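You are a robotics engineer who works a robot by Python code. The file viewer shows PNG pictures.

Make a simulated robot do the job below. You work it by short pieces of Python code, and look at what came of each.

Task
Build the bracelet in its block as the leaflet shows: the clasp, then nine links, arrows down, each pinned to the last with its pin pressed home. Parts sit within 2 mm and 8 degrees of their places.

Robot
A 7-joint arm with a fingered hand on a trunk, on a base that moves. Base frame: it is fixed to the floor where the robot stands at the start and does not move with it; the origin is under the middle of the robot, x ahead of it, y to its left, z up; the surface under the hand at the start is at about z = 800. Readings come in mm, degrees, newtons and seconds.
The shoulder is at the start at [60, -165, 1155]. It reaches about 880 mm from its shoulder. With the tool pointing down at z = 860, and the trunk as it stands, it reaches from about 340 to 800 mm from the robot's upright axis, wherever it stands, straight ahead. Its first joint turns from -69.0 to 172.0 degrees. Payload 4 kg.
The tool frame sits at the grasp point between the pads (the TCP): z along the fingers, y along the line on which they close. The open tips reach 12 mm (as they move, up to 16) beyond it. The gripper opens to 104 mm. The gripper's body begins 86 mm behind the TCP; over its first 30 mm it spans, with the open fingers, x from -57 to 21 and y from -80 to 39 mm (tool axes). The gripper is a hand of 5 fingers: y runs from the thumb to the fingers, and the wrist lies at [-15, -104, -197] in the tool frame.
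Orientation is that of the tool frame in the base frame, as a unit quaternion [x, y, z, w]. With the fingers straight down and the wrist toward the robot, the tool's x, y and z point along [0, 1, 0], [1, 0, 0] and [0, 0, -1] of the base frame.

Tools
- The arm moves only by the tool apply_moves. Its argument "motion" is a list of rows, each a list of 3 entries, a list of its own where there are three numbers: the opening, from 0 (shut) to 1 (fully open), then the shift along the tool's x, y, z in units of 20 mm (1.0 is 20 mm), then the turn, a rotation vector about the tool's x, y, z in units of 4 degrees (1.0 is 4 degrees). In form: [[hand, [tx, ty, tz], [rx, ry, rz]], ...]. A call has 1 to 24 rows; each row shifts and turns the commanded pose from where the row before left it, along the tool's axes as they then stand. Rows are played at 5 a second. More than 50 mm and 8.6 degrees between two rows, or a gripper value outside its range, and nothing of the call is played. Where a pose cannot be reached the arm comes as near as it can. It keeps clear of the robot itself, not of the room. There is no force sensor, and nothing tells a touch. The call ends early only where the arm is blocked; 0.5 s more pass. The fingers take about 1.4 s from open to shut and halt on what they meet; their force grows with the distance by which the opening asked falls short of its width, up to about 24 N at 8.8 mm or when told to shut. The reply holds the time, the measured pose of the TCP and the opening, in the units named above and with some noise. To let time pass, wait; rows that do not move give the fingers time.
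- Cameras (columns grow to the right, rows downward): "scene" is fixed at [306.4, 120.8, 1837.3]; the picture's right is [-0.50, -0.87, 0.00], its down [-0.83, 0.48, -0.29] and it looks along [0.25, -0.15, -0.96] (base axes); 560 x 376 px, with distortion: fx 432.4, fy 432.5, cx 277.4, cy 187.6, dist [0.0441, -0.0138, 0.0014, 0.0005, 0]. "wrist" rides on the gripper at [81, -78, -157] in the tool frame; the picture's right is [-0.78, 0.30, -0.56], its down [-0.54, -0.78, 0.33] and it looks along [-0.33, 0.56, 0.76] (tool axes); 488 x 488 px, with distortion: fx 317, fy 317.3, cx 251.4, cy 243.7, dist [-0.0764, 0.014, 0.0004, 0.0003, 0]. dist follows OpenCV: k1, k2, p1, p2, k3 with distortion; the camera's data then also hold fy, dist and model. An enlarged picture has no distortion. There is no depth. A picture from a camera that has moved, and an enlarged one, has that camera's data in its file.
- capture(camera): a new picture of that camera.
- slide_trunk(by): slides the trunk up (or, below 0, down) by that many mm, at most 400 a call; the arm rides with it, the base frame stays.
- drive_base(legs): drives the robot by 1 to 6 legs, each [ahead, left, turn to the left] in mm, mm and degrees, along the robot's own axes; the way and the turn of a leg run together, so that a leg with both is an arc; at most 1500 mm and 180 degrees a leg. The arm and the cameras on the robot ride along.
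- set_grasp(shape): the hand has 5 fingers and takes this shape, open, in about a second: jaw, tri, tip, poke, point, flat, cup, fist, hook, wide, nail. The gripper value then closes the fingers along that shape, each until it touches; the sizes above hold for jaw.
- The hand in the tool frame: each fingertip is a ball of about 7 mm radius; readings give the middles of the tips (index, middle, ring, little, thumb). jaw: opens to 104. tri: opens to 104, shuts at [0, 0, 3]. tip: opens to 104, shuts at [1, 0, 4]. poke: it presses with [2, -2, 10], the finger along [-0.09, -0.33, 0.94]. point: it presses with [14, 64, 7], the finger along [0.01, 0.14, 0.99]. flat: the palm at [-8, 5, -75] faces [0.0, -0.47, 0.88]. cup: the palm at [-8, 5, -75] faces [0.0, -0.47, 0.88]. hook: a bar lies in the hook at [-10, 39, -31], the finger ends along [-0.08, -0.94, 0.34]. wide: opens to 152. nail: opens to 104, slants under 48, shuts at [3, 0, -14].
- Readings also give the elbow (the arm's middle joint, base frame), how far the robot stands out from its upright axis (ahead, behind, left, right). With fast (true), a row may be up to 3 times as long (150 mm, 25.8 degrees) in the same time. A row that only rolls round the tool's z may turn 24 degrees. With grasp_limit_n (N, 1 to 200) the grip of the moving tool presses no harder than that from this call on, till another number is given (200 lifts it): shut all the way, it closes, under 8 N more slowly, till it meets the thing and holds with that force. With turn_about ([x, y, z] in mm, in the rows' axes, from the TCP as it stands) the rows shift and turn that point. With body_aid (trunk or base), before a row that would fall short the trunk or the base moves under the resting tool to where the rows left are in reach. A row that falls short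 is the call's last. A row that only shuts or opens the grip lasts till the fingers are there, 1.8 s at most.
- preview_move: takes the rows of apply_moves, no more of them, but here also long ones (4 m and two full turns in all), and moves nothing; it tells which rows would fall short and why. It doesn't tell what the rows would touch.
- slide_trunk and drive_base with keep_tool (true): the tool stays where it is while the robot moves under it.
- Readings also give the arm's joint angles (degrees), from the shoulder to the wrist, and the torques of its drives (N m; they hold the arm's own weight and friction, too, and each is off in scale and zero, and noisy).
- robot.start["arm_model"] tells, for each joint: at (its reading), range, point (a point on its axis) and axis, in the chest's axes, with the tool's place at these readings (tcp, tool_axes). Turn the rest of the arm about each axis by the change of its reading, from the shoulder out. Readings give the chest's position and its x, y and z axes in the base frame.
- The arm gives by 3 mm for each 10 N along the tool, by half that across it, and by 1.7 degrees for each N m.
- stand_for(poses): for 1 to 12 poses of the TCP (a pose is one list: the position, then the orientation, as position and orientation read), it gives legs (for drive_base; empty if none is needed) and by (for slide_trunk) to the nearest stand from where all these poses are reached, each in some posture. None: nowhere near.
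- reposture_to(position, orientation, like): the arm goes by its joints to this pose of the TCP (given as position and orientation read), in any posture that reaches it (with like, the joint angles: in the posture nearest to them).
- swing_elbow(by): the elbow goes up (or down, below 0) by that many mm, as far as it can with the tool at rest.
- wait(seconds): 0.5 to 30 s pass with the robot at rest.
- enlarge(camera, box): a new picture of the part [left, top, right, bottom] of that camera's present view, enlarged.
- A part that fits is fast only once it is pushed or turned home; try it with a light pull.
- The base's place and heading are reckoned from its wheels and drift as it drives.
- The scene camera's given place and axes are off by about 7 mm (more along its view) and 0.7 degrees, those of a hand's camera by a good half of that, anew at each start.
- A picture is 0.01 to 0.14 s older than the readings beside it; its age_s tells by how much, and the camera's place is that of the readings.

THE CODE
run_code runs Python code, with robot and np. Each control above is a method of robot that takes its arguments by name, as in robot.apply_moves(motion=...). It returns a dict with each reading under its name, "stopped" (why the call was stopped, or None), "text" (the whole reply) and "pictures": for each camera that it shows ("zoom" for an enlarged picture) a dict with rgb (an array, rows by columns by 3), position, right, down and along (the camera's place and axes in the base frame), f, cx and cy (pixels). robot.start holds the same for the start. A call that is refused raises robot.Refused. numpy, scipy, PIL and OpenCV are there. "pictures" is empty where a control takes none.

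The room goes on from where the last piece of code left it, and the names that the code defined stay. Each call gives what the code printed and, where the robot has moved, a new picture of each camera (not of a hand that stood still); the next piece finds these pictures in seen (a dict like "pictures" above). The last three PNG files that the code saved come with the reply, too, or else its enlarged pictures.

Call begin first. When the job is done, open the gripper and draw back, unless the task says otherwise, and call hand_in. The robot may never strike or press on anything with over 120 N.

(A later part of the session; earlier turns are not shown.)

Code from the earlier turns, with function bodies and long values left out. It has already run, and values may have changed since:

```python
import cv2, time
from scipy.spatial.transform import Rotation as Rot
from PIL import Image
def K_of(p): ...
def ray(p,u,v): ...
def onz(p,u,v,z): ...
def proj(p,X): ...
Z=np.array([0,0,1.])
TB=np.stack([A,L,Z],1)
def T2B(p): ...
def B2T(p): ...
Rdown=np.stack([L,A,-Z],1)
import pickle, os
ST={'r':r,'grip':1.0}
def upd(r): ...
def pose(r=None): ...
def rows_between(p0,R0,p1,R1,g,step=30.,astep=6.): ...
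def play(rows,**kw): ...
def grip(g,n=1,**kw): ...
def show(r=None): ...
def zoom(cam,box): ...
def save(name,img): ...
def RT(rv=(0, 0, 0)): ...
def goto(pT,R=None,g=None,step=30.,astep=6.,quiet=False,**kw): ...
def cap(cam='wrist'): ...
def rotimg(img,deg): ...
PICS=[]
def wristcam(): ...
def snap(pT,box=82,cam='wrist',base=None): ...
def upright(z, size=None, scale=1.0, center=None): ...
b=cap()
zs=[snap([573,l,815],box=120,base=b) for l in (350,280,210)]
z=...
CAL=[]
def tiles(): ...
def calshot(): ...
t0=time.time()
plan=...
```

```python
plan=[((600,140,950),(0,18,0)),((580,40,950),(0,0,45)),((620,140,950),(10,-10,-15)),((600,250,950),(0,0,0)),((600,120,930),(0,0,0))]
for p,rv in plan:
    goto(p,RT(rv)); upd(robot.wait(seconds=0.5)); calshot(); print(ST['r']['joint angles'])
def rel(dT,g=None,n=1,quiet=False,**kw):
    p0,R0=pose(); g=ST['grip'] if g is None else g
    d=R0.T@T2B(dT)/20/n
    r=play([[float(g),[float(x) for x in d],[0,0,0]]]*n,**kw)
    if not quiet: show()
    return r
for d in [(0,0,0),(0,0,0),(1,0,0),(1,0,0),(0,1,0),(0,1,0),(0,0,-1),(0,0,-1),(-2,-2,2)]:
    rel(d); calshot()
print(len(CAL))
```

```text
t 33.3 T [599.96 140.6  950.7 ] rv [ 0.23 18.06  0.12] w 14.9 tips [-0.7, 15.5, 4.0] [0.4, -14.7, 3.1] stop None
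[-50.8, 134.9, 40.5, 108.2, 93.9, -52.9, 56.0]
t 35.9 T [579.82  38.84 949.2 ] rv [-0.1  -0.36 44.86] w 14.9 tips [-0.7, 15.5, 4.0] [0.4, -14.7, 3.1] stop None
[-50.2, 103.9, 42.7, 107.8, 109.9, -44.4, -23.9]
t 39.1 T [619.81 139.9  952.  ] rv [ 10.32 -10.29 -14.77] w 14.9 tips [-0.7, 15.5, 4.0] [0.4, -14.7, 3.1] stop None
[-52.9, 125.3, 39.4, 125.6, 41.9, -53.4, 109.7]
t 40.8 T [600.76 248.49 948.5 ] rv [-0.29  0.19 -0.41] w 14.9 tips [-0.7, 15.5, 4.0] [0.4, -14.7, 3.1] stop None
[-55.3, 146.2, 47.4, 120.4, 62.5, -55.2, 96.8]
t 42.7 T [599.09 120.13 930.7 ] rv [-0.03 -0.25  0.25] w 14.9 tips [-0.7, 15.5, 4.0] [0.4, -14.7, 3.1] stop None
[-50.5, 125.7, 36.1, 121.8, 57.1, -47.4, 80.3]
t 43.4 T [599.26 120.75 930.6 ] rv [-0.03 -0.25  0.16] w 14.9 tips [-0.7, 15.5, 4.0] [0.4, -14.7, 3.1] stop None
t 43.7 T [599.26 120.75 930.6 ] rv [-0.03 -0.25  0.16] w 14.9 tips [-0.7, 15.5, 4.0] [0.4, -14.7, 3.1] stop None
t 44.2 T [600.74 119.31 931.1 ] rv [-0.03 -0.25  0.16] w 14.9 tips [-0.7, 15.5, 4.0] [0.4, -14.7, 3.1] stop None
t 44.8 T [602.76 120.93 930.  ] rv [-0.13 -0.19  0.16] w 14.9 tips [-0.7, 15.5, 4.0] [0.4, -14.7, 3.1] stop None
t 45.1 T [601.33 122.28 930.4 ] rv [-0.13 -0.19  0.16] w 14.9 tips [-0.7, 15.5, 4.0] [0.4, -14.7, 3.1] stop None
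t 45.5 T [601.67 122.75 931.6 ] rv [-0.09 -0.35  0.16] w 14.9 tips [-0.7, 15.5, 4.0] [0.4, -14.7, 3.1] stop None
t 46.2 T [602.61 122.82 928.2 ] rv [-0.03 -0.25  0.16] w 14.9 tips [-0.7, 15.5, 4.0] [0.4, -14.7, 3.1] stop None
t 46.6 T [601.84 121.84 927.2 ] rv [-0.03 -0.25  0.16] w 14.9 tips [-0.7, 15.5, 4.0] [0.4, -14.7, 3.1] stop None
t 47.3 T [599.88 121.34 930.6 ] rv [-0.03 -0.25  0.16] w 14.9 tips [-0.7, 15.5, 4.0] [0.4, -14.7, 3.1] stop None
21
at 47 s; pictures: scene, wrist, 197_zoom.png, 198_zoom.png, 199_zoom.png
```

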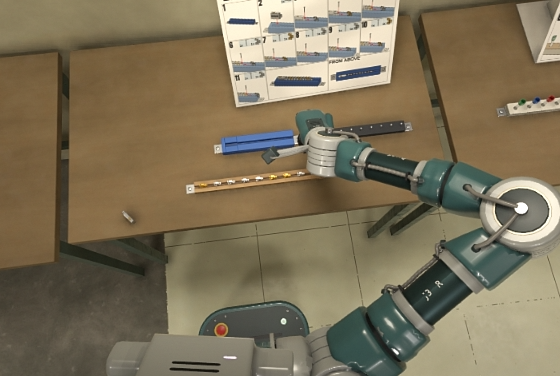

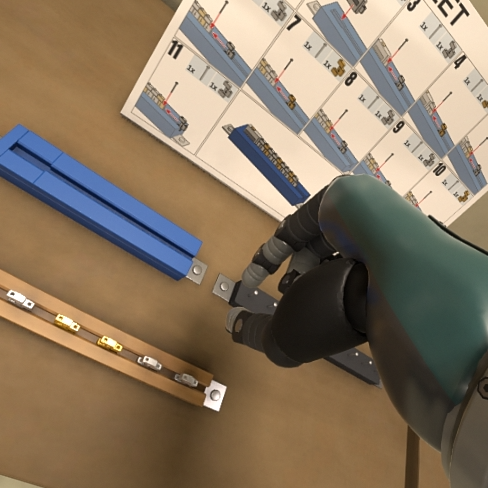

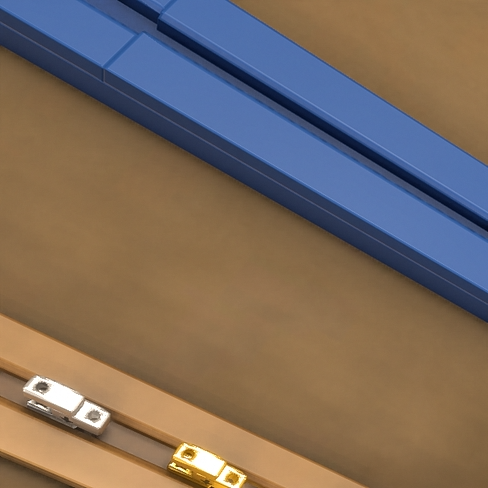

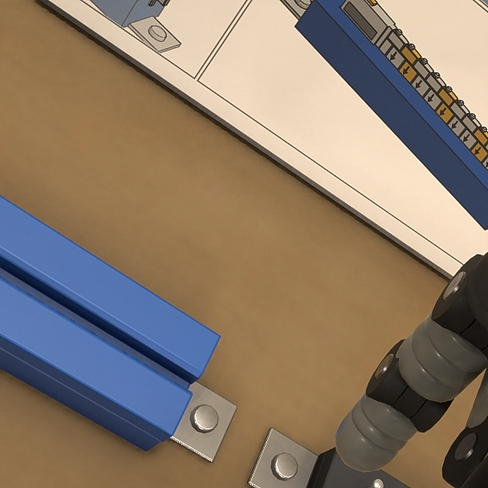

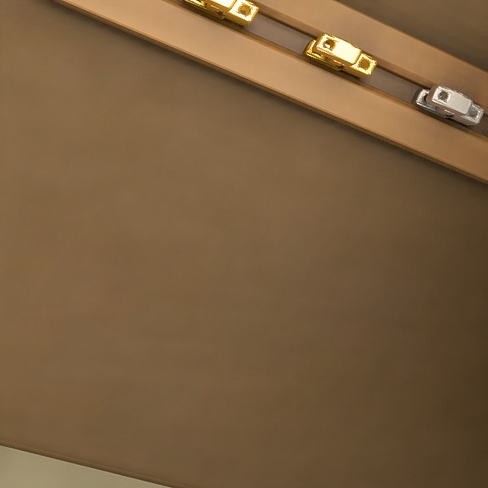

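```python
print(os.cpu_count(), cv2.__version__)
for c in CAL:
    p,R=pose(c['r']); z=c['tiles'][0]
    Rc=np.stack([z['right'],z['down'],z['along']],1)
    print(R.T@(z['position']-p), np.degrees(Rot.from_matrix(R.T@Rc).as_rotvec()), z['f'],z['cx'],z['cy'],B2T(z['position']))
sift=cv2.SIFT_create(contrastThreshold=0.03)
# hand mask in normalised coords
handpoly=np.array([[488,215],[420,195],[375,168],[335,168],[285,205],[232,270],[215,320],[235,350],[290,375],[370,360],[400,440],[430,488],[488,488]],float)
Wn=cap()
hp=cv2.undistortPoints(handpoly[:,None,:],K_of(Wn),Wn['dist'])[:,0,:]
def feats(tl):
    P=[];D=[]
    for z in tl:
        g=cv2.cvtColor(z['rgb'],cv2.COLOR_RGB2GRAY)
        m=np.full(g.shape,255,np.uint8)
        cv2.fillPoly(m,[np.round(hp*z['f']+[z['cx'],z['cy']]).astype(np.int32)],0)
        k,d=sift.detectAndCompute(g,m)
        if d is None: continue
        P.append((np.array([x.pt for x in k])-0.25-[z['cx'],z['cy']])/z['f']); D.append(d)
    return np.concatenate(P),np.concatenate(D)
for c in CAL:
    c['P'],c['D']=feats(c['tiles'])
print([len(c['P']) for c in CAL])
```

```text
2 4.12.0
[  81.01  -79.65 -157.28] [-38.7   38.65 143.52] 837.4 724.0 702.2 [ 421.72  281.78 1058.6 ]
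[  80.44  -79.39 -157.92] [-38.52  38.62 143.44] 837.4 724.0 702.2 [ 480.2   181.13 1075.9 ]
[  81.01  -77.77 -158.9 ] [-38.62  38.57 143.68] 837.4 724.0 702.2 [ 493.52   98.57 1088.6 ]
[  81.47  -78.55 -156.59] [-38.43  38.4  143.69] 837.4 724.0 702.2 [ 564.    269.06 1088.3 ]
[  81.15  -78.34 -158.25] [-38.62  38.53 143.63] 837.4 724.0 702.2 [ 471.06  199.08 1060.2 ]
[  82.14  -77.94 -156.72] [-38.8   38.59 143.65] 837.4 724.0 702.2 [ 481.35  157.17 1114.  ]
[  80.91  -78.82 -158.22] [-38.48  38.4  143.58] 837.4 724.0 702.2 [ 522.58  247.9  1064.3 ]
[  79.84  -79.02 -158.26] [-38.69  38.53 143.59] 837.4 724.0 702.2 [ 573.69  219.62 1125.9 ]
[  81.68  -79.28 -157.99] [-38.91  38.58 143.58] 837.4 724.0 702.2 [ 465.83   41.73 1106.8 ]
[  81.47  -76.84 -157.67] [-38.72  38.26 143.67] 837.4 724.0 702.2 [ 533.96  214.7  1109.1 ]
[  81.63  -80.11 -158.73] [-38.67  38.57 143.63] 837.4 724.0 702.2 [ 522.44  331.16 1107.6 ]
[  82.54  -76.2  -158.38] [-38.57  38.38 143.61] 837.4 724.0 702.2 [ 522.07  203.03 1088.6 ]
[  82.54  -76.2  -158.48] [-38.58  38.39 143.61] 837.4 724.0 702.2 [ 522.13  203.16 1088.7 ]
[  82.54  -76.2  -158.48] [-38.57  38.38 143.61] 837.4 724.0 702.2 [ 522.13  203.16 1088.7 ]
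[  82.6   -77.1  -157.19] [-38.67  38.34 143.75] 837.4 724.0 702.2 [ 522.71  201.78 1087.9 ]
[  79.78  -77.18 -156.33] [-38.59  38.34 143.77] 837.4 724.0 702.2 [ 524.85  200.84 1085.9 ]
[  79.94  -77.03 -157.43] [-38.47  38.47 143.79] 837.4 724.0 702.2 [ 523.55  202.35 1087.4 ]
[  80.29  -77.79 -156.61] [-38.43  38.33 143.69] 837.4 724.0 702.2 [ 522.7   203.08 1087.6 ]
[  81.67  -76.71 -158.69] [-38.5   38.25 143.72] 837.4 724.0 702.2 [ 524.98  204.37 1086.5 ]
[  82.6   -77.09 -158.89] [-38.61  38.33 143.73] 837.4 724.0 702.2 [ 523.81  204.31 1085.7 ]
[  80.74  -76.1  -156.58] [-38.59  38.32 143.63] 837.4 724.0 702.2 [ 522.86  201.95 1086.8 ]
[1591, 1621, 1523, 1714, 1492, 1593, 1508, 1356, 1086, 1803, 1094, 1625, 1603, 1642, 1693, 1627, 1557, 1601, 1576, 1584, 1576]
at 47 s; pictures: none, as the robot has not moved
```

```python
import scipy.sparse as sp, scipy.sparse.linalg as spl
def campose(z):
    Rc=np.stack([z['right'],z['down'],z['along']],1)
    U,_,Vt=np.linalg.svd(Rc); Rc=U@Vt
    return TB.T@np.array(z['position'],float), TB.T@Rc   # table frame
for c in CAL: c['C0'],c['R0']=campose(c['tiles'][0])
bf=cv2.BFMatcher()
def match(a,b,tol=0.012):
    m=bf.knnMatch(a['D'],b['D'],k=2)
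    ij=np.array([(x.queryIdx,x.trainIdx) for x,y in m if x.distance<0.75*y.distance])
    if len(ij)<10: return np.zeros((0,2),int)
    ra=np.c_[a['P'][ij[:,0]],np.ones(len(ij))]@a['R0'].T; rb=np.c_[b['P'][ij[:,1]],np.ones(len(ij))]@b['R0'].T
    ra/=np.linalg.norm(ra,axis=1)[:,None]; rb/=np.linalg.norm(rb,axis=1)[:,None]
    t=b['C0']-a['C0']
    if np.linalg.norm(t)<15: ok=np.linalg.norm(ra-rb,axis=1)<0.04
    else:
        n=np.cross(t,ra); n/=np.linalg.norm(n,axis=1)[:,None]
        ok=np.abs((n*rb).sum(1))<tol+3/np.linalg.norm(t)*0.5
    return ij[ok]
N=len(CAL); off=np.cumsum([0]+[len(c['P']) for c in CAL])
par=np.arange(off[-1])
def find(x):
    while par[x]!=x: par[x]=par[par[x]]; x=par[x]
    return x
t0=time.time()
pairs=[(i,j) for i in range(12) for j in range(i+1,12)]+[(11,j) for j in range(12,N)]+[(1,j) for j in range(12,N)]
for i,j in pairs:
    for a,b in match(CAL[i],CAL[j]): par[find(off[i]+a)]=find(off[j]+b)
from collections import defaultdict
tr=defaultdict(list)
for i in range(N):
    for a in range(len(CAL[i]['P'])): tr[find(off[i]+a)].append((i,a))
def tri(Cs,rs):
    Am=np.zeros((3,3));bm=np.zeros(3)
    for C,r in zip(Cs,rs):
        M=np.eye(3)-np.outer(r,r)/(r@r); Am+=M; bm+=M@C
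    return np.linalg.solve(Am,bm)
tracks=[];Xs=[]
for t in tr.values():
    d=defaultdict(list)
    for i,a in t: d[i].append(a)
    t=[(i,v[0]) for i,v in d.items() if np.ptp(CAL[i]['P'][v],axis=0).max()<0.002]
    if len([1 for i,a in t if i<12])<3: continue
    X=tri([CAL[i]['C0'] for i,a in t],[CAL[i]['R0']@np.r_[CAL[i]['P'][a],1] for i,a in t])
    e=[]
    for i,a in t:
        x=CAL[i]['R0'].T@(X-CAL[i]['C0']); e.append(np.linalg.norm(x[:2]/x[2]-CAL[i]['P'][a]) if x[2]>50 else 9)
    if max(e)<0.025: tracks.append(t); Xs.append(X)
Xs=np.array(Xs); print(len(tracks),time.time()-t0, np.percentile(Xs,[1,10,50,90,99],axis=0))
```

```text
718 6.868797540664673 [[ 564.21  -66.29  806.07]
 [ 782.99   17.81  826.93]
 [ 842.69  148.53  916.32]
 [ 915.1   259.39 1034.65]
 [ 933.12  284.36 1059.87]]
at 47 s; pictures: none, as the robot has not moved
```

```python
def skew(v):
    v=np.atleast_2d(v); S=np.zeros((len(v),3,3))
    S[:,0,1]=-v[:,2];S[:,0,2]=v[:,1];S[:,1,0]=v[:,2];S[:,1,2]=-v[:,0];S[:,2,0]=-v[:,1];S[:,2,1]=v[:,0]
    return S
# nominal camera in tool
tcs=[];Rcs=[]
for c in CAL:
    p,R=pose(c['r']); c['p']=TB.T@p; c['R']=TB.T@R
    tcs.append(c['R'].T@(c['C0']-c['p'])); Rcs.append(c['R'].T@c['R0'])
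tc0=np.mean(tcs,0); Rc0=Rot.from_matrix(Rcs).mean().as_matrix(); print(tc0,Rc0)
def BA(CAL,tracks,Xs,iters=15,sig=0.0006):
    N=len(CAL); M=len(tracks)
    ci=np.array([i for t in tracks for i,a in t]); pi=np.array([k for k,t in enumerate(tracks) for _ in t])
    ob=np.array([CAL[i]['P'][a] for t in tracks for i,a in t])
    C=np.array([c.get('C',c['C0']) for c in CAL]); Rm=np.array([c.get('Rc',c['R0']) for c in CAL]); X=Xs.copy()
    tc=tc0.copy(); Rc=Rc0.copy()
    for it in range(iters):
        x=np.einsum('nji,nj->ni',Rm[ci],X[pi]-C[ci]); e=x[:,:2]/x[:,2:]-ob
        en=np.linalg.norm(e,axis=1); s=max(sig,0.01*0.5**it); w=1/sig/np.sqrt(1+(en/s)**2)/(1+(en/(4*s))**2)
        Jp=np.zeros((len(x),2,3)); Jp[:,0,0]=Jp[:,1,1]=1/x[:,2]; Jp[:,:,2]=-x[:,:2]/x[:,2:]**2
        JX=Jp@Rm[ci].transpose(0,2,1); JR=Jp@skew(x)
        Jf=np.concatenate([-JX,JR,JX],2)*w[:,None,None]
        cols=np.concatenate([ci[:,None]*6+np.arange(6),6*N+6+pi[:,None]*3+np.arange(3)],1)
        J=sp.csr_matrix((Jf.ravel(),(np.repeat(np.arange(2*len(x)),9),np.repeat(cols[:,None,:],2,1).ravel())),shape=(2*len(x),6*N+6+3*M))
        res=(e*w[:,None]).ravel()
        def pr(v):
            out=[]
            t_=tc+v[6*N:6*N+3]; R_=Rc@Rot.from_rotvec(v[6*N+3:6*N+6]).as_matrix()
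            for i,c in enumerate(CAL):
                Ri=Rm[i]@Rot.from_rotvec(v[6*i+3:6*i+6]).as_matrix(); Rt=Ri@R_.T; pt=C[i]+v[6*i:6*i+3]-Rt@t_
                Rt2=c['R0']@Rc0.T; pt2=c['C0']-Rt2@tc0
                k=1 if i<12 else 0.4
                out+=[k*(pt-c['p'])/0.8,k*(pt-pt2)/0.8,k*Rot.from_matrix(c['R'].T@Rt).as_rotvec()/0.002,k*Rot.from_matrix(Rt2.T@Rt).as_rotvec()/0.002]
            out+=[(t_-tc0)/4]
            return np.concatenate(out)
        v0=np.zeros(6*N+6); r0=pr(v0)
        if it in (0,3,8): Jq=np.stack([(pr(v0+np.eye(6*N+6)[k]*1e-5)-r0)/1e-5 for k in range(6*N+6)],1)
        J2=sp.hstack([sp.csr_matrix(Jq),sp.csr_matrix((len(r0),3*M))])
        H=(J.T@J+J2.T@J2+sp.eye(J.shape[1])*1e-4).tocsc(); d=-spl.spsolve(H,J.T@res+J2.T@r0)
        dc=d[:6*N].reshape(N,6); C+=dc[:,:3]; Rm=Rm@Rot.from_rotvec(dc[:,3:]).as_matrix()
        tc=tc+d[6*N:6*N+3]; Rc=Rc@Rot.from_rotvec(d[6*N+3:6*N+6]).as_matrix(); X+=d[6*N+6:].reshape(M,3)
    print('median px',np.median(en)*900,'inl',(en<0.002).mean())
    for i,c in enumerate(CAL): c['C']=C[i]; c['Rc']=Rm[i]
    return X,tc,Rc,en,ci,pi,r0
t0=time.time()
X,tc,Rc,en,ci,pi,r0=BA(CAL,tracks,Xs)
print(time.time()-t0,tc,tc-tc0,np.degrees(Rot.from_matrix(Rc0.T@Rc).as_rotvec()))
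for i,c in enumerate(CAL):
    Rt=c['Rc']@Rc.T; pt=c['C']-Rt@tc
    Rt2=c['R0']@Rc0.T; pt2=c['C0']-Rt2@tc0
    print(i,(ci==i).sum(),pt,pt-c['p'],pt-pt2,np.degrees(Rot.from_matrix(Rt@(TB.T@Rdown).T).as_rotvec()),np.degrees(Rot.from_matrix(Rt@c['R'].T).as_rotvec()))
```

```text
[  81.33  -77.78 -157.79] [[-0.78 -0.53 -0.33]
 [ 0.3  -0.78  0.56]
 [-0.56  0.33  0.76]]
median px 0.11256664573955251 inl 0.9580335731414868
4.522891044616699 [  78.5   -79.87 -157.01] [-2.83 -2.09  0.78] [-0.03 -0.01  0.31]
0 247 [501.25 200.77 900.83] [-0.33  0.14 -0.67] [ 0.97  0.51 -0.46] [-0.05 -0.24 -0.06] [-0.08 -0.08  0.1 ]
1 302 [559.83 101.09 918.38] [-0.47  0.14  0.18] [ 0.56  0.7  -0.07] [-0.04 -0.12  0.45] [ 0.02 -0.03  0.14]
2 293 [598.71  58.62 930.36] [0.39 0.41 0.66] [ 0.08  0.58 -0.53] [ 0.12 -0.16 24.94] [ 0.05 -0.09 -0.  ]
3 304 [599.51 161.85 930.86] [-0.7  -0.15 -0.74] [-0.09 -0.99  0.71] [  0.05   0.19 -25.05] [0.09 0.01 0.  ]
4 319 [598.53 118.08 938.97] [-0.32  0.22  0.57] [0.2  0.37 0.18] [ -0.12 -19.89   0.3 ] [0.06 0.01 0.09]
5 306 [559.29 119.96 940.91] [ 0.03  0.44 -0.19] [-0.11 -0.22  0.41] [15.15  0.02  0.2 ] [-0.09 -0.09 -0.1 ]
6 311 [600.31 121.15 939.6 ] [-0.87 -0.2   0.2 ] [ 0.19 -0.14 -0.13] [-18.08  -0.07  -0.22] [0.08 0.06 0.07]
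7 239 [599.74 139.56 951.35] [-0.12 -1.    0.75] [ 0.62  0.63 -0.18] [ 0.17 17.97  0.08] [-0.07 -0.1  -0.03]
8 193 [579.53  37.98 949.77] [-0.35 -1.21  0.77] [ 0.29 -0.26  0.1 ] [-0.22 -0.2  44.7 ] [ 0.01 -0.17 -0.06]
9 369 [619.6  140.21 951.29] [ 0.55 -0.46 -0.71] [ 0.03 -0.13 -0.64] [ 10.18 -10.17 -14.72] [-0.03  0.05 -0.05]
10 198 [600.22 248.45 949.17] [-0.94  0.12  0.37] [ 1.11 -0.15 -0.73] [-0.18  0.24 -0.39] [ 0.04 -0.05  0.02]
11 344 [599.91 121.39 930.85] [0.7  0.77 0.25] [-0.8  -0.5  -0.29] [-0.06 -0.18  0.15] [-0.03  0.08 -0.01]
12 271 [599.99 121.55 930.88] [0.73 0.81 0.28] [-0.77 -0.44 -0.37] [-0.06 -0.19  0.13] [-0.03  0.06 -0.03]
13 275 [599.96 121.55 930.92] [0.7  0.8  0.32] [-0.79 -0.46 -0.32] [-0.06 -0.19  0.13] [-0.03  0.07 -0.03]
14 270 [600.59 120.45 930.39] [-0.15  1.14 -0.71] [-0.5   0.1  -0.07] [-0.05 -0.2   0.11] [-0.02  0.06 -0.05]
15 266 [602.04 120.34 929.69] [-0.72 -0.59 -0.31] [-0.99  1.    1.29] [-0.08 -0.17  0.1 ] [ 0.05  0.02 -0.05]
16 273 [601.8  121.02 929.71] [ 0.48 -1.26 -0.69] [-0.15 -0.15 -0.14] [-0.05 -0.15  0.12] [ 0.07  0.04 -0.04]
17 262 [601.81 122.29 930.26] [ 0.14 -0.46 -1.34] [0.42 0.27 0.14] [-0.06 -0.19  0.14] [ 0.03  0.16 -0.02]
18 260 [602.14 122.93 929.62] [-0.47  0.1   1.42] [-1.07 -0.34  0.81] [-0.05 -0.18  0.12] [-0.02  0.07 -0.04]
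19 259 [602.21 123.02 928.27] [0.37 1.18 1.07] [0.01 0.01 0.08] [-0.05 -0.17  0.11] [-0.02  0.08 -0.04]
20 277 [599.99 121.28 929.79] [ 0.12 -0.05 -0.81] [-1.35  0.57  0.48] [-0.05 -0.22  0.15] [-0.02  0.03 -0.01]
at 47 s; pictures: none, as the robot has not moved
```

```python
good=np.array([np.median(en[pi==k])<0.0004 and en[pi==k].max()<0.0015 for k in range(len(X))])
Xl=X[good&(X[:,0]>780)&(X[:,2]>810)]
for k in range(4):
    c0=Xl.mean(0); n=np.linalg.svd(Xl-c0)[2][2]; d=(Xl-c0)@n; print(len(Xl),d.std()); Xl=Xl[np.abs(d)<2.5*d.std()]
if n[0]>0: n=-n
eu=np.cross(Z,n); eu/=np.linalg.norm(eu); ev=np.cross(eu,n)
if eu[1]>0: eu=-eu
if ev[2]>0: ev=-ev
print(c0,n,eu,ev, ((Xl-c0)@eu).min(),((Xl-c0)@eu).max(),((Xl-c0)@ev).min(),((Xl-c0)@ev).max())
RES=0.3
LO=c0+eu*(-150)+ev*(-200); LW,LH=int(450/RES),int(330/RES)
def Kz(z): return np.array([[z['f'],0,z['cx']],[0,z['f'],z['cy']],[0,0,1.]])
def handmask(z):
    m=np.full(z['rgb'].shape[:2],255,np.uint8); m[:3]=0;m[-3:]=0;m[:,:3]=0;m[:,-3:]=0
    cv2.fillPoly(m,[np.round(hp*z['f']+[z['cx'],z['cy']]).astype(np.int32)],0); return m
def planeH(z,C,Rm,O,U,V):
    return Kz(z)@Rm.T@np.stack([U,V,O-C],1)
def warp_plane(z,C,Rm,O,U,V,size,img=None,interp=cv2.INTER_LINEAR):
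    return cv2.warpPerspective(z['rgb'] if img is None else img,planeH(z,C,Rm,O,U,V),size,flags=interp|cv2.WARP_INVERSE_MAP)
acc=np.zeros((LH,LW));wsum=np.zeros((LH,LW))
def norml(g,m):
    g=g.astype(np.float32); m=m.astype(np.float32)
    mu=cv2.GaussianBlur(g*m,(0,0),10)/(cv2.GaussianBlur(m,(0,0),10)+1e-3)
    return (g/(mu+5)-1)*m
for c in CAL[:12]:
    for z in c['tiles'][:5]:
        g=warp_plane(z,c['C'],c['Rc'],LO,eu*RES,ev*RES,(LW,LH),cv2.cvtColor(z['rgb'],cv2.COLOR_RGB2GRAY),cv2.INTER_CUBIC)
        m=warp_plane(z,c['C'],c['Rc'],LO,eu*RES,ev*RES,(LW,LH),handmask(z))>250
        if m.sum()<100: continue
        acc+=norml(g,m); wsum+=m
ORT=acc/np.maximum(wsum,1)
save('ort.png',np.clip(ORT*128+140,0,255).astype(np.uint8)*(wsum>0))
```

```text
501 0.3497545467044614
486 0.23389924046937838
465 0.189619392610643
446 0.15840317105946622
[850.2  129.99 932.82] [-0.87 -0.05  0.5 ] [ 0.05 -1.    0.  ] [-0.5  -0.03 -0.87] -137.7838925157174 213.3209599473895 -146.4820489434685 132.19416378695277
at 47 s; pictures: ort.png
```

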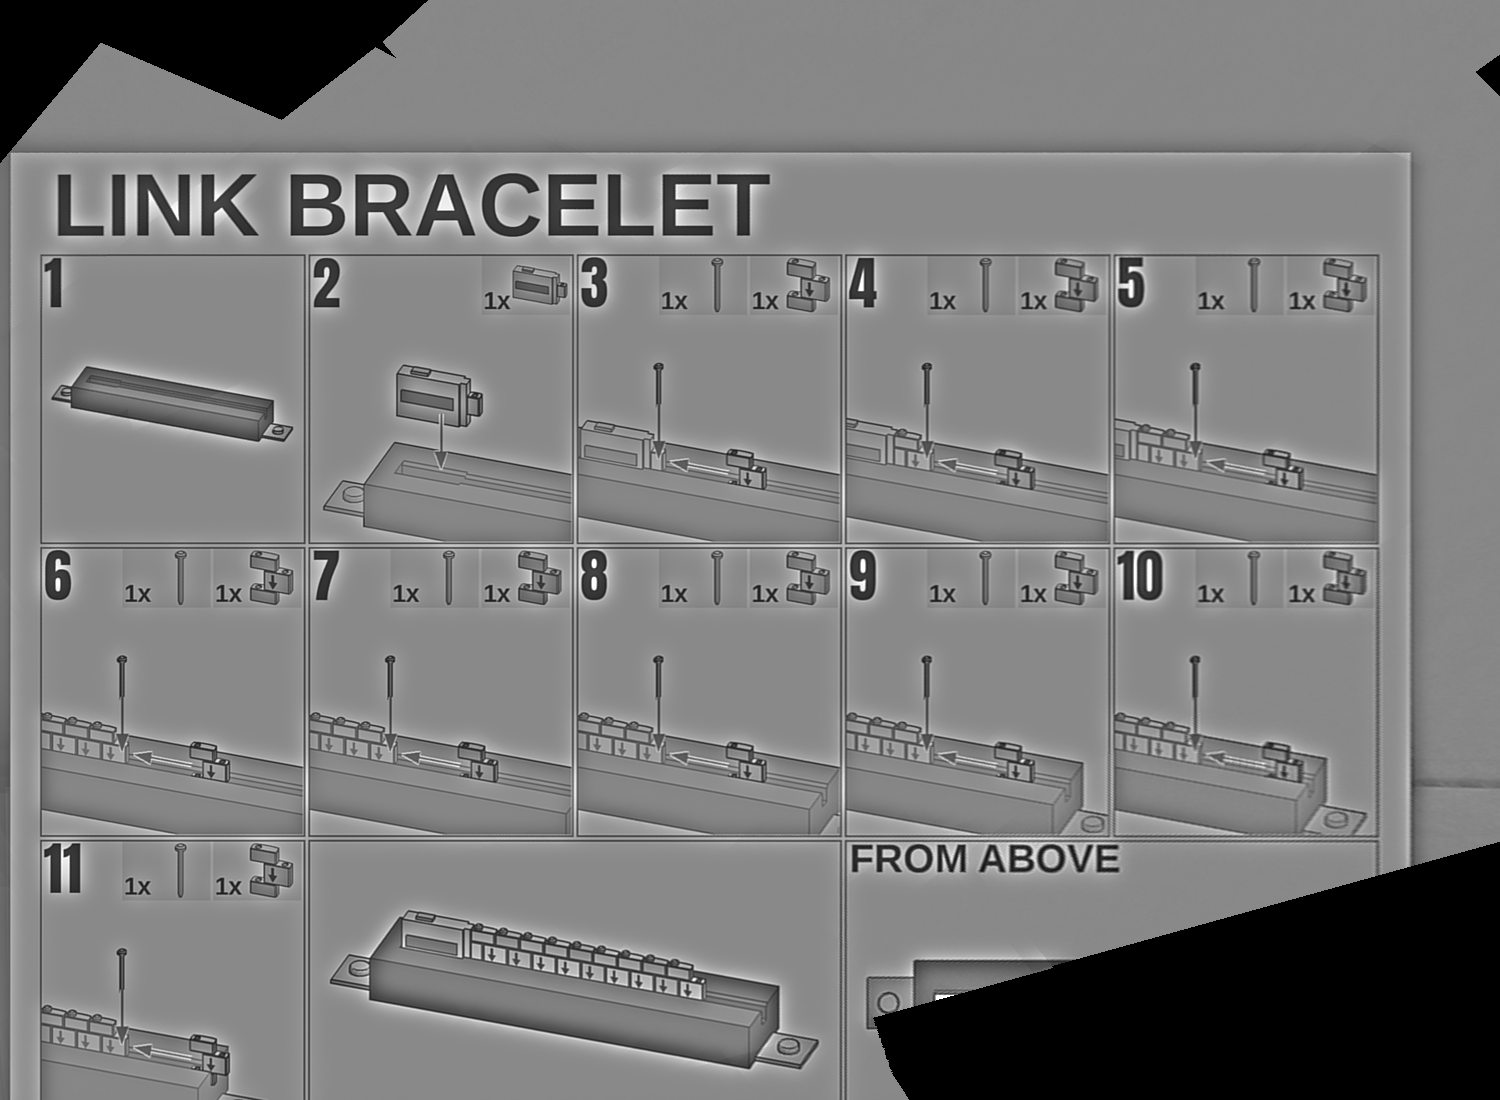

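```python
LO=c0+eu*(-150)+ev*(-160); LW,LH=int(440/RES),int(320/RES)
ORTV=[]
def build_ort():
    global ORT,ORTM,ORT8,CORN
    acc=np.zeros((LH,LW));wsum=np.zeros((LH,LW))
    for tl,C,Rm in ORTV:
        for z in tl:
            g=warp_plane(z,C,Rm,LO,eu*RES,ev*RES,(LW,LH),cv2.cvtColor(z['rgb'],cv2.COLOR_RGB2GRAY),cv2.INTER_CUBIC)
            m=warp_plane(z,C,Rm,LO,eu*RES,ev*RES,(LW,LH),handmask(z))>250
            if m.sum()<100: continue
            acc+=norml(g,m); wsum+=m
    ORT=acc/np.maximum(wsum,1); ORTM=wsum>0
    ORT8=np.clip(ORT*128+140,0,255).astype(np.uint8)
    m=cv2.erode(ORTM.astype(np.uint8),np.ones((31,31)))
    m[:,:30]=0;m[:,1390:]=0;m[:35]=0;m[1000:]=0
    CORN=cv2.goodFeaturesToTrack(ORT8,900,0.03,14,mask=m,blockSize=9)[:,0,:]
ORTV=[(c['tiles'][:5],c['C'],c['Rc']) for c in CAL[:12]]
build_ort()
def prior_pose(z):
    C0,R0=campose(z); Rt2=R0@Rc0.T; pt2=C0-Rt2@tc0
    p,R=pose(); p=TB.T@p; R=TB.T@R
    return (p+pt2)/2, Rot.from_matrix([R,Rt2]).mean().as_matrix()
def localize(tl=None,verbose=True,boxes=None):
    if tl is None:
        b=cap(); 
        P3=LO+np.outer(CORN[:,0]*RES,eu)+np.outer(CORN[:,1]*RES,ev)
        xc=(P3@TB.T-b['position'])@b['along']
        uv=proj(b,P3[xc>50]@TB.T)
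        ins=np.array([cv2.pointPolygonTest(handpoly.astype(np.float32),(float(u),float(v)),False)<0 for u,v in uv])
        uv=uv[ins&(uv>5).all(1)&(uv<483).all(1)]
        tl=[]; S=200
        cands=[(l,t) for l in range(0,489-S,24) for t in range(0,489-S,24)]
        for k in range(2):
            if len(uv)<12: break
            cn=[((uv>[l+4,t+4]).all(1)&(uv<[l+S-4,t+S-4]).all(1)) for l,t in cands]
            j=int(np.argmax([c.sum() for c in cn])); l,t=cands[j]
            tl.append(zoom('wrist',[l,t,l+S,t+S])); uv=uv[~cn[j]]
        if not tl:
            p,R=prior_pose(b); V=dict(p=p,R=R,C=p+R@tc,Rc=R@Rc,n=0,tiles=[],base=b); 
            if verbose: print('no leaflet; prior',p)
            ST['V']=V; return V
    else: b=None
    p0,R0=prior_pose(tl[0]); p,R=p0.copy(),R0.copy(); nin=0; cov=np.eye(6); rms=0
    for rep in range(2):
        C=p+R@tc; Rm=R@Rc; P3=[];ob=[]
        for z in tl:
            g=warp_plane(z,C,Rm,LO,eu*RES,ev*RES,(LW,LH),cv2.cvtColor(z['rgb'],cv2.COLOR_RGB2GRAY),cv2.INTER_CUBIC)
            m=warp_plane(z,C,Rm,LO,eu*RES,ev*RES,(LW,LH),handmask(z))>250
            g8=np.clip(norml(g,m)*128+140,0,255).astype(np.uint8)
            me=cv2.erode(m.astype(np.uint8),np.ones((31,31)))
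            cs=CORN[me[CORN[:,1].astype(int),CORN[:,0].astype(int)]>0]
            if len(cs)<3: continue
            q,st,er=cv2.calcOpticalFlowPyrLK(ORT8,g8,cs[:,None,:],None,winSize=(25,25),maxLevel=2 if rep==0 else 0)
            ok=(st[:,0]>0)&(er[:,0]<14); q=q[ok,0]; cs=cs[ok]
            Q=LO+np.outer(q[:,0]*RES,eu)+np.outer(q[:,1]*RES,ev); x=(Q-C)@Rm
            ob.append(x[:,:2]/x[:,2:]); P3.append(LO+np.outer(cs[:,0]*RES,eu)+np.outer(cs[:,1]*RES,ev))
        if not ob: break
        ob=np.concatenate(ob);P3=np.concatenate(P3)
        if len(ob)<6: break
        for it in range(10):
            def rf(v):
                R_=Rot.from_rotvec(v[3:]).as_matrix()@R; x=(P3-(p+v[:3]+R_@tc))@(R_@Rc); return x[:,:2]/x[:,2:]-ob
            e=rf(np.zeros(6)); J=np.stack([(rf(np.eye(6)[k]*1e-5)-e)/1e-5 for k in range(6)],2)
            en_=np.linalg.norm(e,axis=1); s=max(0.0005,0.008*0.5**it); w=1/0.0005/(1+(en_/s)**2)
            Jw=(J*w[:,None,None]).reshape(-1,6); Wp=np.diag([1/0.6]*3+[1/0.0013]*3)
            rp=np.r_[p-p0,Rot.from_matrix(R@R0.T).as_rotvec()]
            Hh=Jw.T@Jw+Wp@Wp; d=-np.linalg.solve(Hh,Jw.T@(e*w[:,None]).ravel()+Wp@Wp@rp)
            p=p+d[:3]; R=Rot.from_rotvec(d[3:]).as_matrix()@R
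        nin=int((en_<0.001).sum()); cov=np.linalg.inv(Hh); rms=np.median(en_)
    V=dict(p=p,R=R,C=p+R@tc,Rc=R@Rc,n=nin,tiles=tl,base=b,sd=np.sqrt(np.diag(cov))[:3])
    V['rv']=np.degrees(Rot.from_matrix(R@(TB.T@Rdown).T).as_rotvec())
    if verbose: print('LOC',p,'rv',V['rv'],'n',nin,'sd',V['sd'],'vs prior',p-p0,'res %.2f'%(rms*1000))
    ST['V']=V; return V
t0=time.time(); V=localize(); print(time.time()-t0)
for pT in [(590,-20,920),(590,-120,910)]:
    goto(pT); V=localize(); tl=tiles(); ORTV.append((tl[:5],V['C'],V['Rc'])); CAL.append(dict(tiles=tl,C=V['C'],Rc=V['Rc']))
build_ort(); save('ort.png',cv2.resize(ORT8*ORTM,None,fx=0.5,fy=0.5))
def shot(pT,box=82,V=None):
    V=V or ST['V']
    z=snap(pT,box,base=V['base']); z['C']=V['C']; z['Rc']=V['Rc']; z['V']={k:V[k] for k in ('p','R')}
    Rb=TB@V['Rc']; z['position']=TB@V['C']; z['right'],z['down'],z['along']=Rb.T
    return z
z=shot([670,-20,835]); save('z0.png',upright(z,size=(700,600),scale=1.2)['rgb']); print(z['id'])
```

```text
LOC [600.02 121.21 929.77] rv [-0.05 -0.22  0.16] n 302 sd [0.03 0.07 0.12] vs prior [-0.58  0.19 -0.18] res 0.04
2.4185659885406494
t 48.9 T [589.58 -20.24 920.4 ] rv [0.16 0.45 0.25] w 14.9 tips [-0.7, 15.5, 4.0] [0.4, -14.7, 3.1] stop None
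LOC [588.26 -20.78 920.43] rv [0.27 0.35 0.15] n 224 sd [0.04 0.11 0.18] vs prior [-0.57 -0.65  0.03] res 0.05
t 50.2 T [ 590.66 -120.05  907.  ] rv [-0.1   0.06 -0.26] w 14.9 tips [-0.7, 15.5, 4.0] [0.4, -14.7, 3.1] stop None
LOC [ 590.   -120.17  907.43] rv [-0.08  0.   -0.29] n 158 sd [0.08 0.2  0.25] vs prior [0.11 0.24 0.09] res 0.06
3
at 50 s; pictures: scene, wrist, ort.png, z0.png
```

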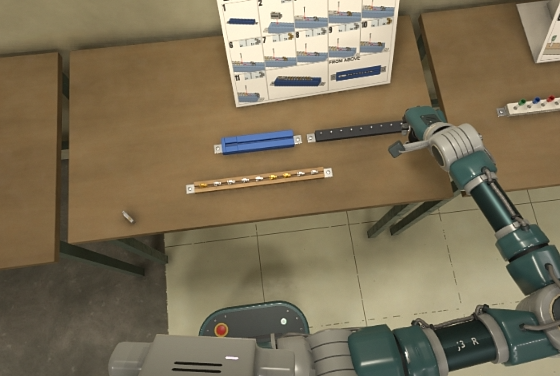

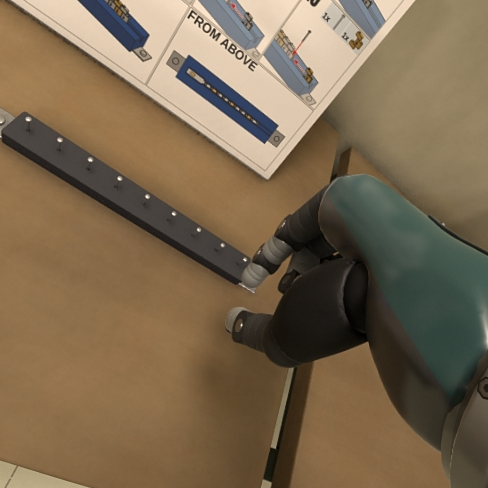

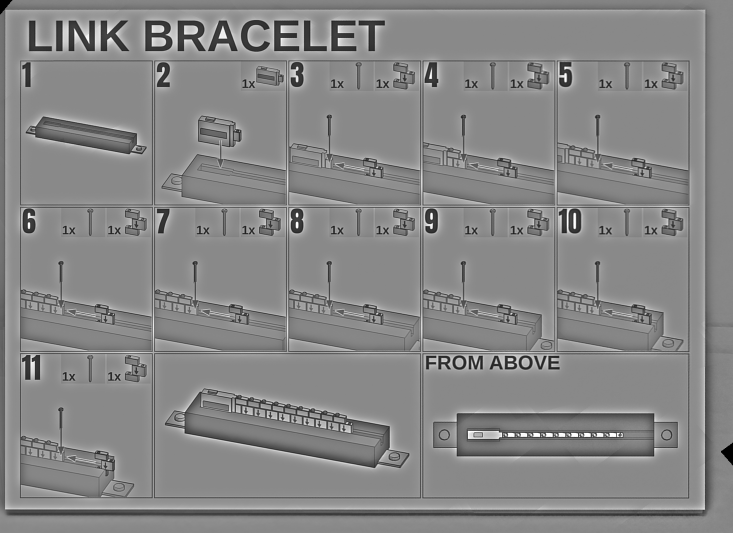

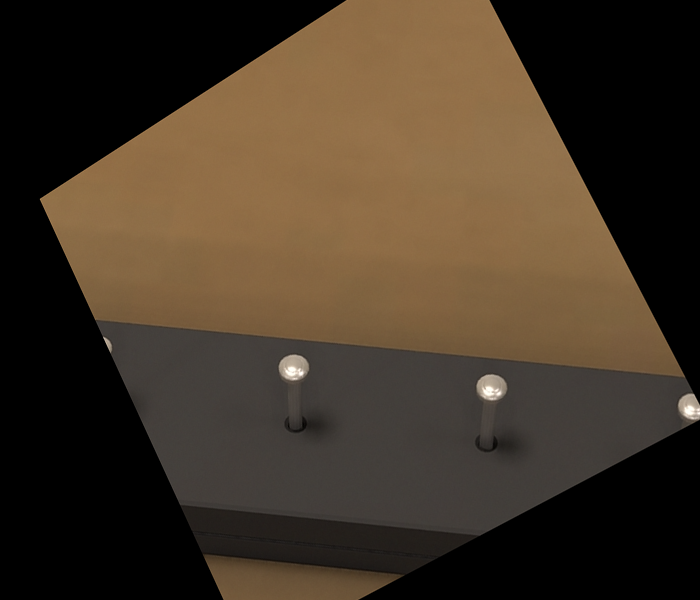

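```python
def views(pT,rv,targets,box=82):
    goto(pT,RT(rv),quiet=True); V=localize()
    ids=[]
    for t in targets: ids.append(shot(t,box)['id'])
    print(ids,ST['r']['joint angles'],ST['r']['stopped']); return ids
PINL=[62-25.3*i for i in range(9)]
ia=views((590,-120,907),(0,0,0),[(668,l,830) for l in (55,5,-45,-95,-130)])
ib=views((600,-10,880),(0,-25,0),[(668,l,830) for l in (55,5,-45)]+[(668,150,830)])
ic=views((620,-10,900),(0,0,0),[(668,l,830) for l in (55,5)]+[(668,150,830),(572,90,815)])
save('z0.png',upright(PICS[ib[0]],size=(700,600),scale=1.2)['rgb'])
save('z1.png',upright(PICS[ic[0]],size=(700,600),scale=1.2)['rgb'])
save('z2.png',upright(PICS[ib[3]],size=(700,600),scale=1.2)['rgb'])
```

```text
LOC [ 589.5  -119.87  908.48] rv [-0.12 -0.39  0.21] n 208 sd [0.07 0.19 0.21] vs prior [-0.42  0.2  -0.56] res 0.05
[4, 5, 6, 7, 8] [-29.2, 93.0, 19.0, 101.7, 78.5, -43.4, 19.0] None
LOC [598.78 -12.08 879.53] rv [  0.01 -24.96   0.07] n 383 sd [0.05 0.08 0.09] vs prior [ 0.25  0.17 -0.15] res 0.07
[9, 10, 11, 12] [-46.5, 96.1, 16.3, 121.1, -3.6, -33.6, 98.9] None
LOC [623.63  -7.48 900.95] rv [0.04 0.06 0.1 ] n 239 sd [0.03 0.08 0.13] vs prior [1.11 0.49 0.8 ] res 0.06
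[13, 14, 15, 16] [-37.7, 137.5, -1.4, 108.4, 51.5, -11.6, 87.7] None
at 54 s; pictures: scene, wrist, z0.png, z1.png, z2.png
```

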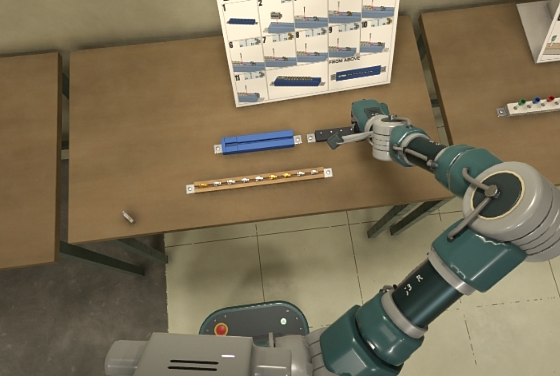

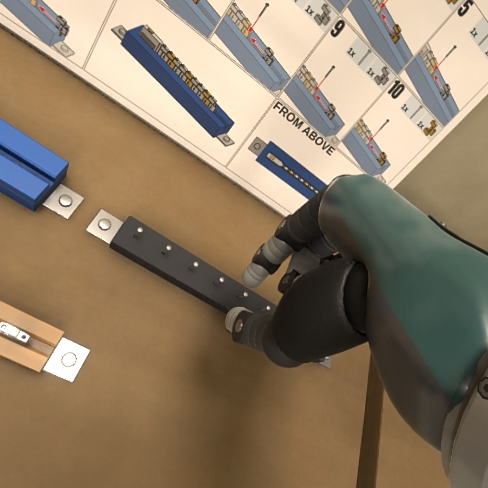

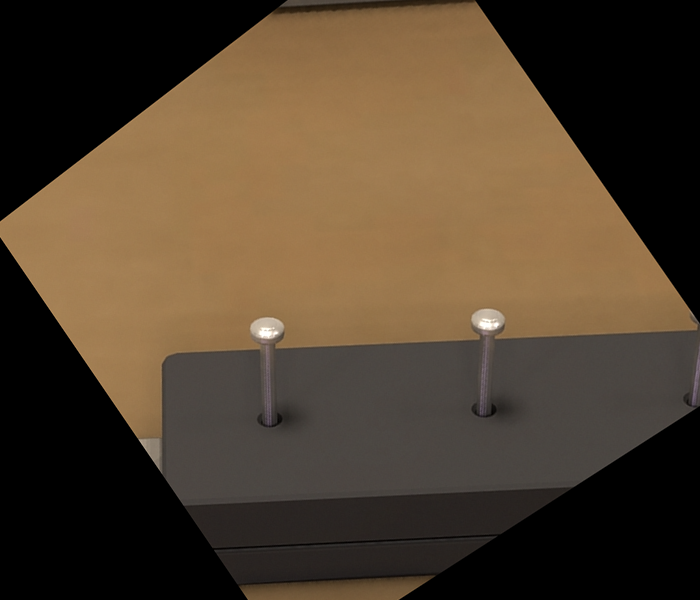

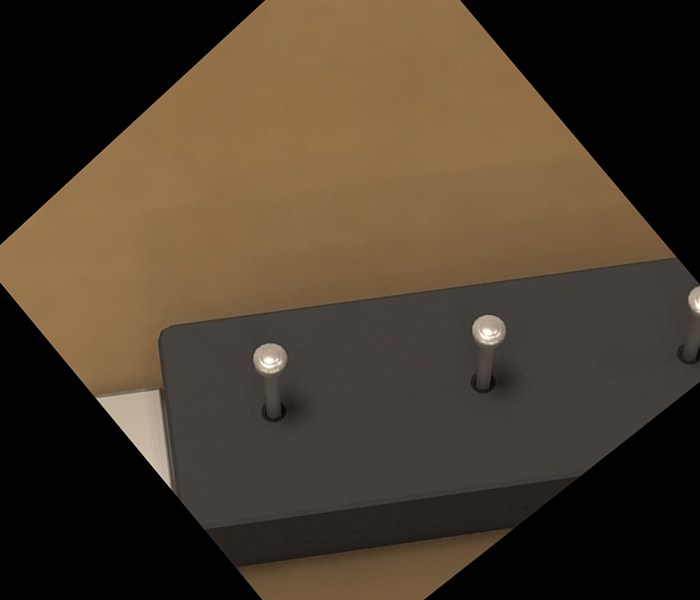

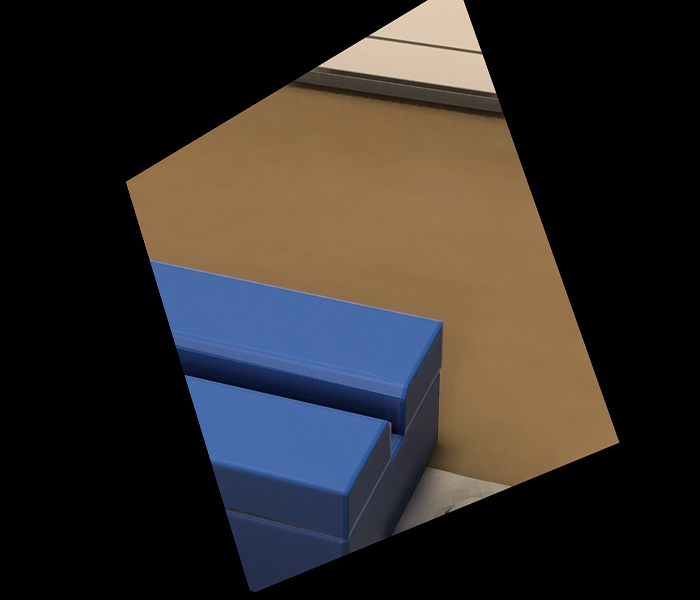

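```python
def UP(i,size=(700,600),scale=1.2): return upright(PICS[i] if isinstance(i,(int,np.integer)) else i,size=size,scale=scale)
def triT(obs):
    Cs=[];rs=[]
    for v,u,w in obs:
        o,d=ray(v,u,w); Cs.append(B2T(o)); rs.append(B2T(d))
    Xp=tri(Cs,rs); return Xp,[round(float(np.linalg.norm(np.cross(Xp-C,r))),2) for C,r in zip(Cs,rs)]
v0,v1=UP(9),UP(13)
for n,a,b in [('head1',(267.5,331),(270,360)),('hole1',(269.5,420),(273.5,411.5)),('head2',(488,322),(489,331)),('hole2',(484,409),(483,383))]:
    Xp,e=triT([(v0,*a),(v1,*b)]); print(n,Xp,e, 'mm/px',np.linalg.norm(Xp-B2T(v0['position']))/v0['f'])
id1=views((600,90,880),(0,-25,0),[(668,150,825),(668,220,825),(668,290,825)])
id2=views((600,215,880),(0,-25,0),[(668,290,825),(668,230,825)])
id3=views((660,215,890),(0,0,0),[(668,290,825),(668,230,825)])
id4=views((660,110,890),(0,0,0),[(668,150,825),(668,230,825)])
save('z0.png',UP(id2[0])['rgb']);save('z1.png',UP(id3[0])['rgb']);save('z2.png',UP(id4[0])['rgb'])
```

```text
head1 [661.54  62.66 828.4 ] [0.06, 0.06] mm/px 0.1171881619980917
hole1 [661.45  62.71 814.75] [0.03, 0.03] mm/px 0.1211203797466482
head2 [661.56  36.66 828.39] [0.02, 0.02] mm/px 0.11795997428732419
hole2 [661.33  36.69 815.13] [0.04, 0.04] mm/px 0.12170133672345625
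LOC [602.1   90.43 878.06] rv [ -0.16 -24.88  -0.51] n 421 sd [0.05 0.06 0.08] vs prior [-0.67 -0.21 -0.71] res 0.06
[17, 18, 19] [-63.1, 117.6, 27.4, 128.7, -5.1, -55.3, 117.7] None
LOC [599.35 209.57 881.71] rv [ -0.05 -25.02   0.41] n 329 sd [0.09 0.06 0.11] vs prior [ 0.47  0.68 -0.32] res 0.06
[20, 21] [-66.6, 146.2, 31.3, 130.7, 6.6, -72.4, 133.4] None
LOC [659.87 214.2  889.83] rv [ 0.07 -0.04 -0.05] n 166 sd [0.05 0.06 0.11] vs prior [-0.33  0.14 -1.05] res 0.04
[22, 23] [-62.8, 146.8, 41.7, 108.3, 56.5, -44.9, 93.7] None
LOC [659.43 110.95 889.96] rv [-0.24  0.01  0.05] n 224 sd [0.03 0.05 0.1 ] vs prior [0.3  0.35 0.17] res 0.05
[24, 25] [-57.5, 134.4, 33.4, 108.0, 57.1, -37.0, 81.2] None
at 59 s; pictures: scene, wrist, z0.png, z1.png, z2.png
```

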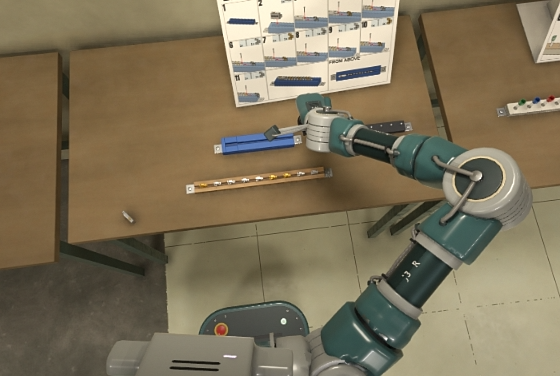

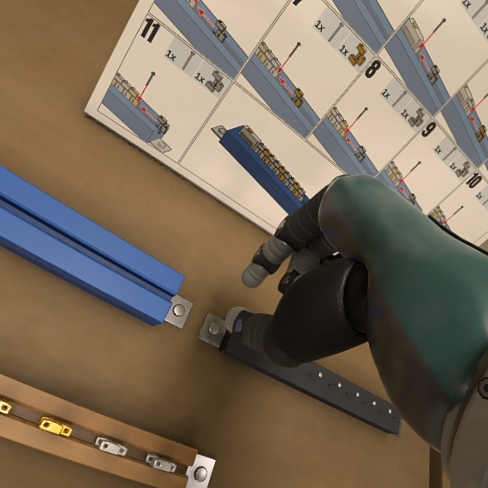

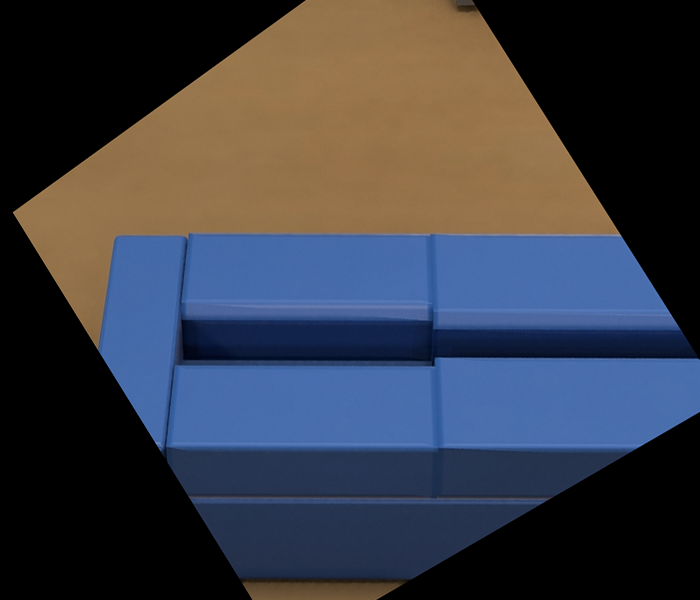

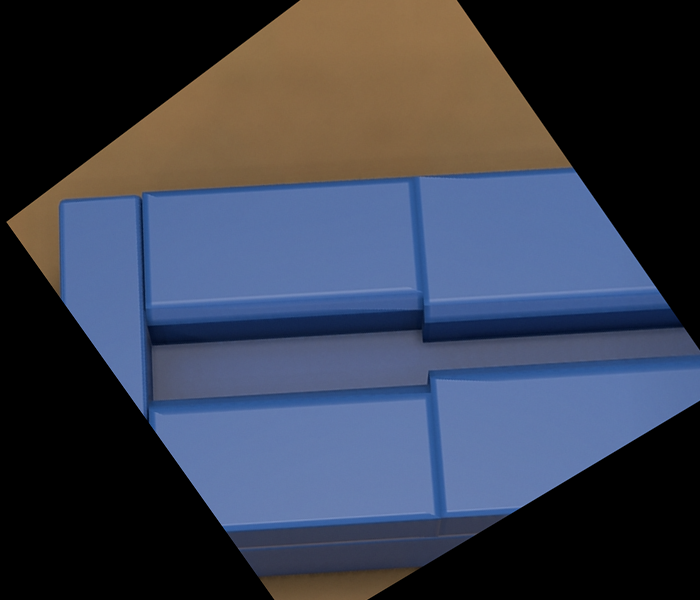

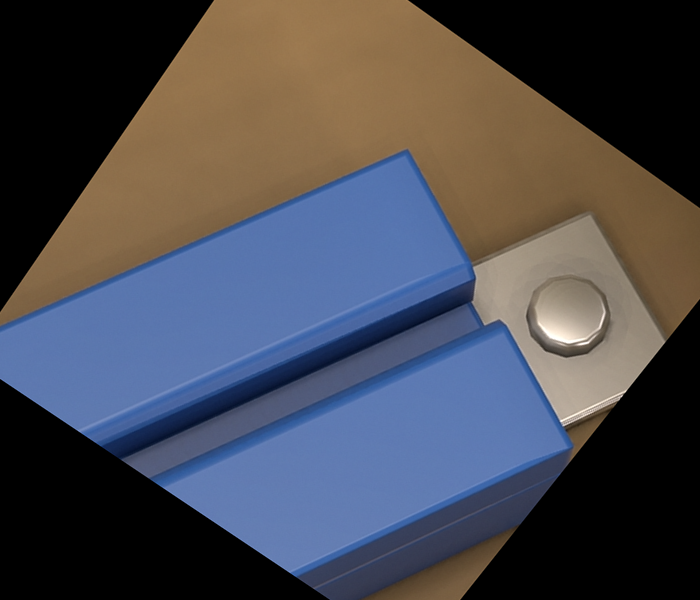

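```python
va,vb,vc,vd=UP(20),UP(22),UP(24),UP(12)
for n,a,b in [('far top L',(189,234),(143,193)),('far top mid',(432,234),(417,177)),('pocket chamfer low L',(182,320),(147,326)),('groove chamfer low',(433,330),(423,323)),('near top mid',(437,449),(441,518)),('near groove top',(435,358),(429,371)),('seam near',(437,497),(441,536))]:
    print(n,*triT([(va,*a),(vb,*b)]))
for n,a,b in [('far top R',(443,323),(408,150)),('near top R',(349,493),(572,446)),('chamfer low R',(406,397),(476,280)),('floor far R',(404,435),(473,302)),('near groove top R',(390,423),(502,321))]:
    print(n,*triT([(vd,*a),(vc,*b)]))
```

```text
far top L [680.24 310.15 822.93] [0.01, 0.01]
far top mid [680.3  279.13 823.13] [0.06, 0.06]
pocket chamfer low L [664.67 310.12 821.54] [0.11, 0.11]
groove chamfer low [663.29 279.44 821.35] [0.09, 0.09]
near top mid [640.41 279.33 822.87] [0.05, 0.05]
near groove top [657.42 279.27 821.88] [0.03, 0.03]
seam near [640.4  279.09 815.36] [0.1, 0.1]
far top R [681.02 133.82 822.72] [0.03, 0.03]
near top R [641.36 133.62 822.68] [0.2, 0.2]
chamfer low R [663.73 133.72 821.78] [0.32, 0.32]
floor far R [663.77 133.77 815.19] [0.17, 0.17]
near groove top R [657.79 133.67 821.89] [0.02, 0.02]
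at 59 s; pictures: none, as the robot has not moved
```

```python
LKL=[380-35.3*i for i in range(9)]
ie=views((520,10,875),(0,-25,0),[(564,l,815) for l in (95,130,165,200)])
if_=views((550,10,870),(0,0,0),[(564,l,815) for l in (95,130,165,200)])
save('z0.png',UP(ie[0],scale=1.5)['rgb']);save('z1.png',UP(if_[0],scale=1.5)['rgb']);save('z2.png',UP(ie[2],scale=1.5)['rgb'])
```

```text
LOC [519.55  10.41 874.23] rv [  0.07 -25.01   0.18] n 418 sd [0.05 0.11 0.12] vs prior [-0.21 -0.4   0.34] res 0.07
[26, 27, 28, 29] [-51.3, 71.4, 25.5, 134.5, 5.3, -37.6, 69.1] None
LOC [550.89   9.07 871.01] rv [0.21 0.18 0.05] n 203 sd [0.07 0.13 0.16] vs prior [-0.01  0.65 -0.27] res 0.06
[30, 31, 32, 33] [-48.2, 99.1, 27.7, 122.3, 50.6, -44.1, 58.7] None
at 63 s; pictures: scene, wrist, z0.png, z1.png, z2.png
```

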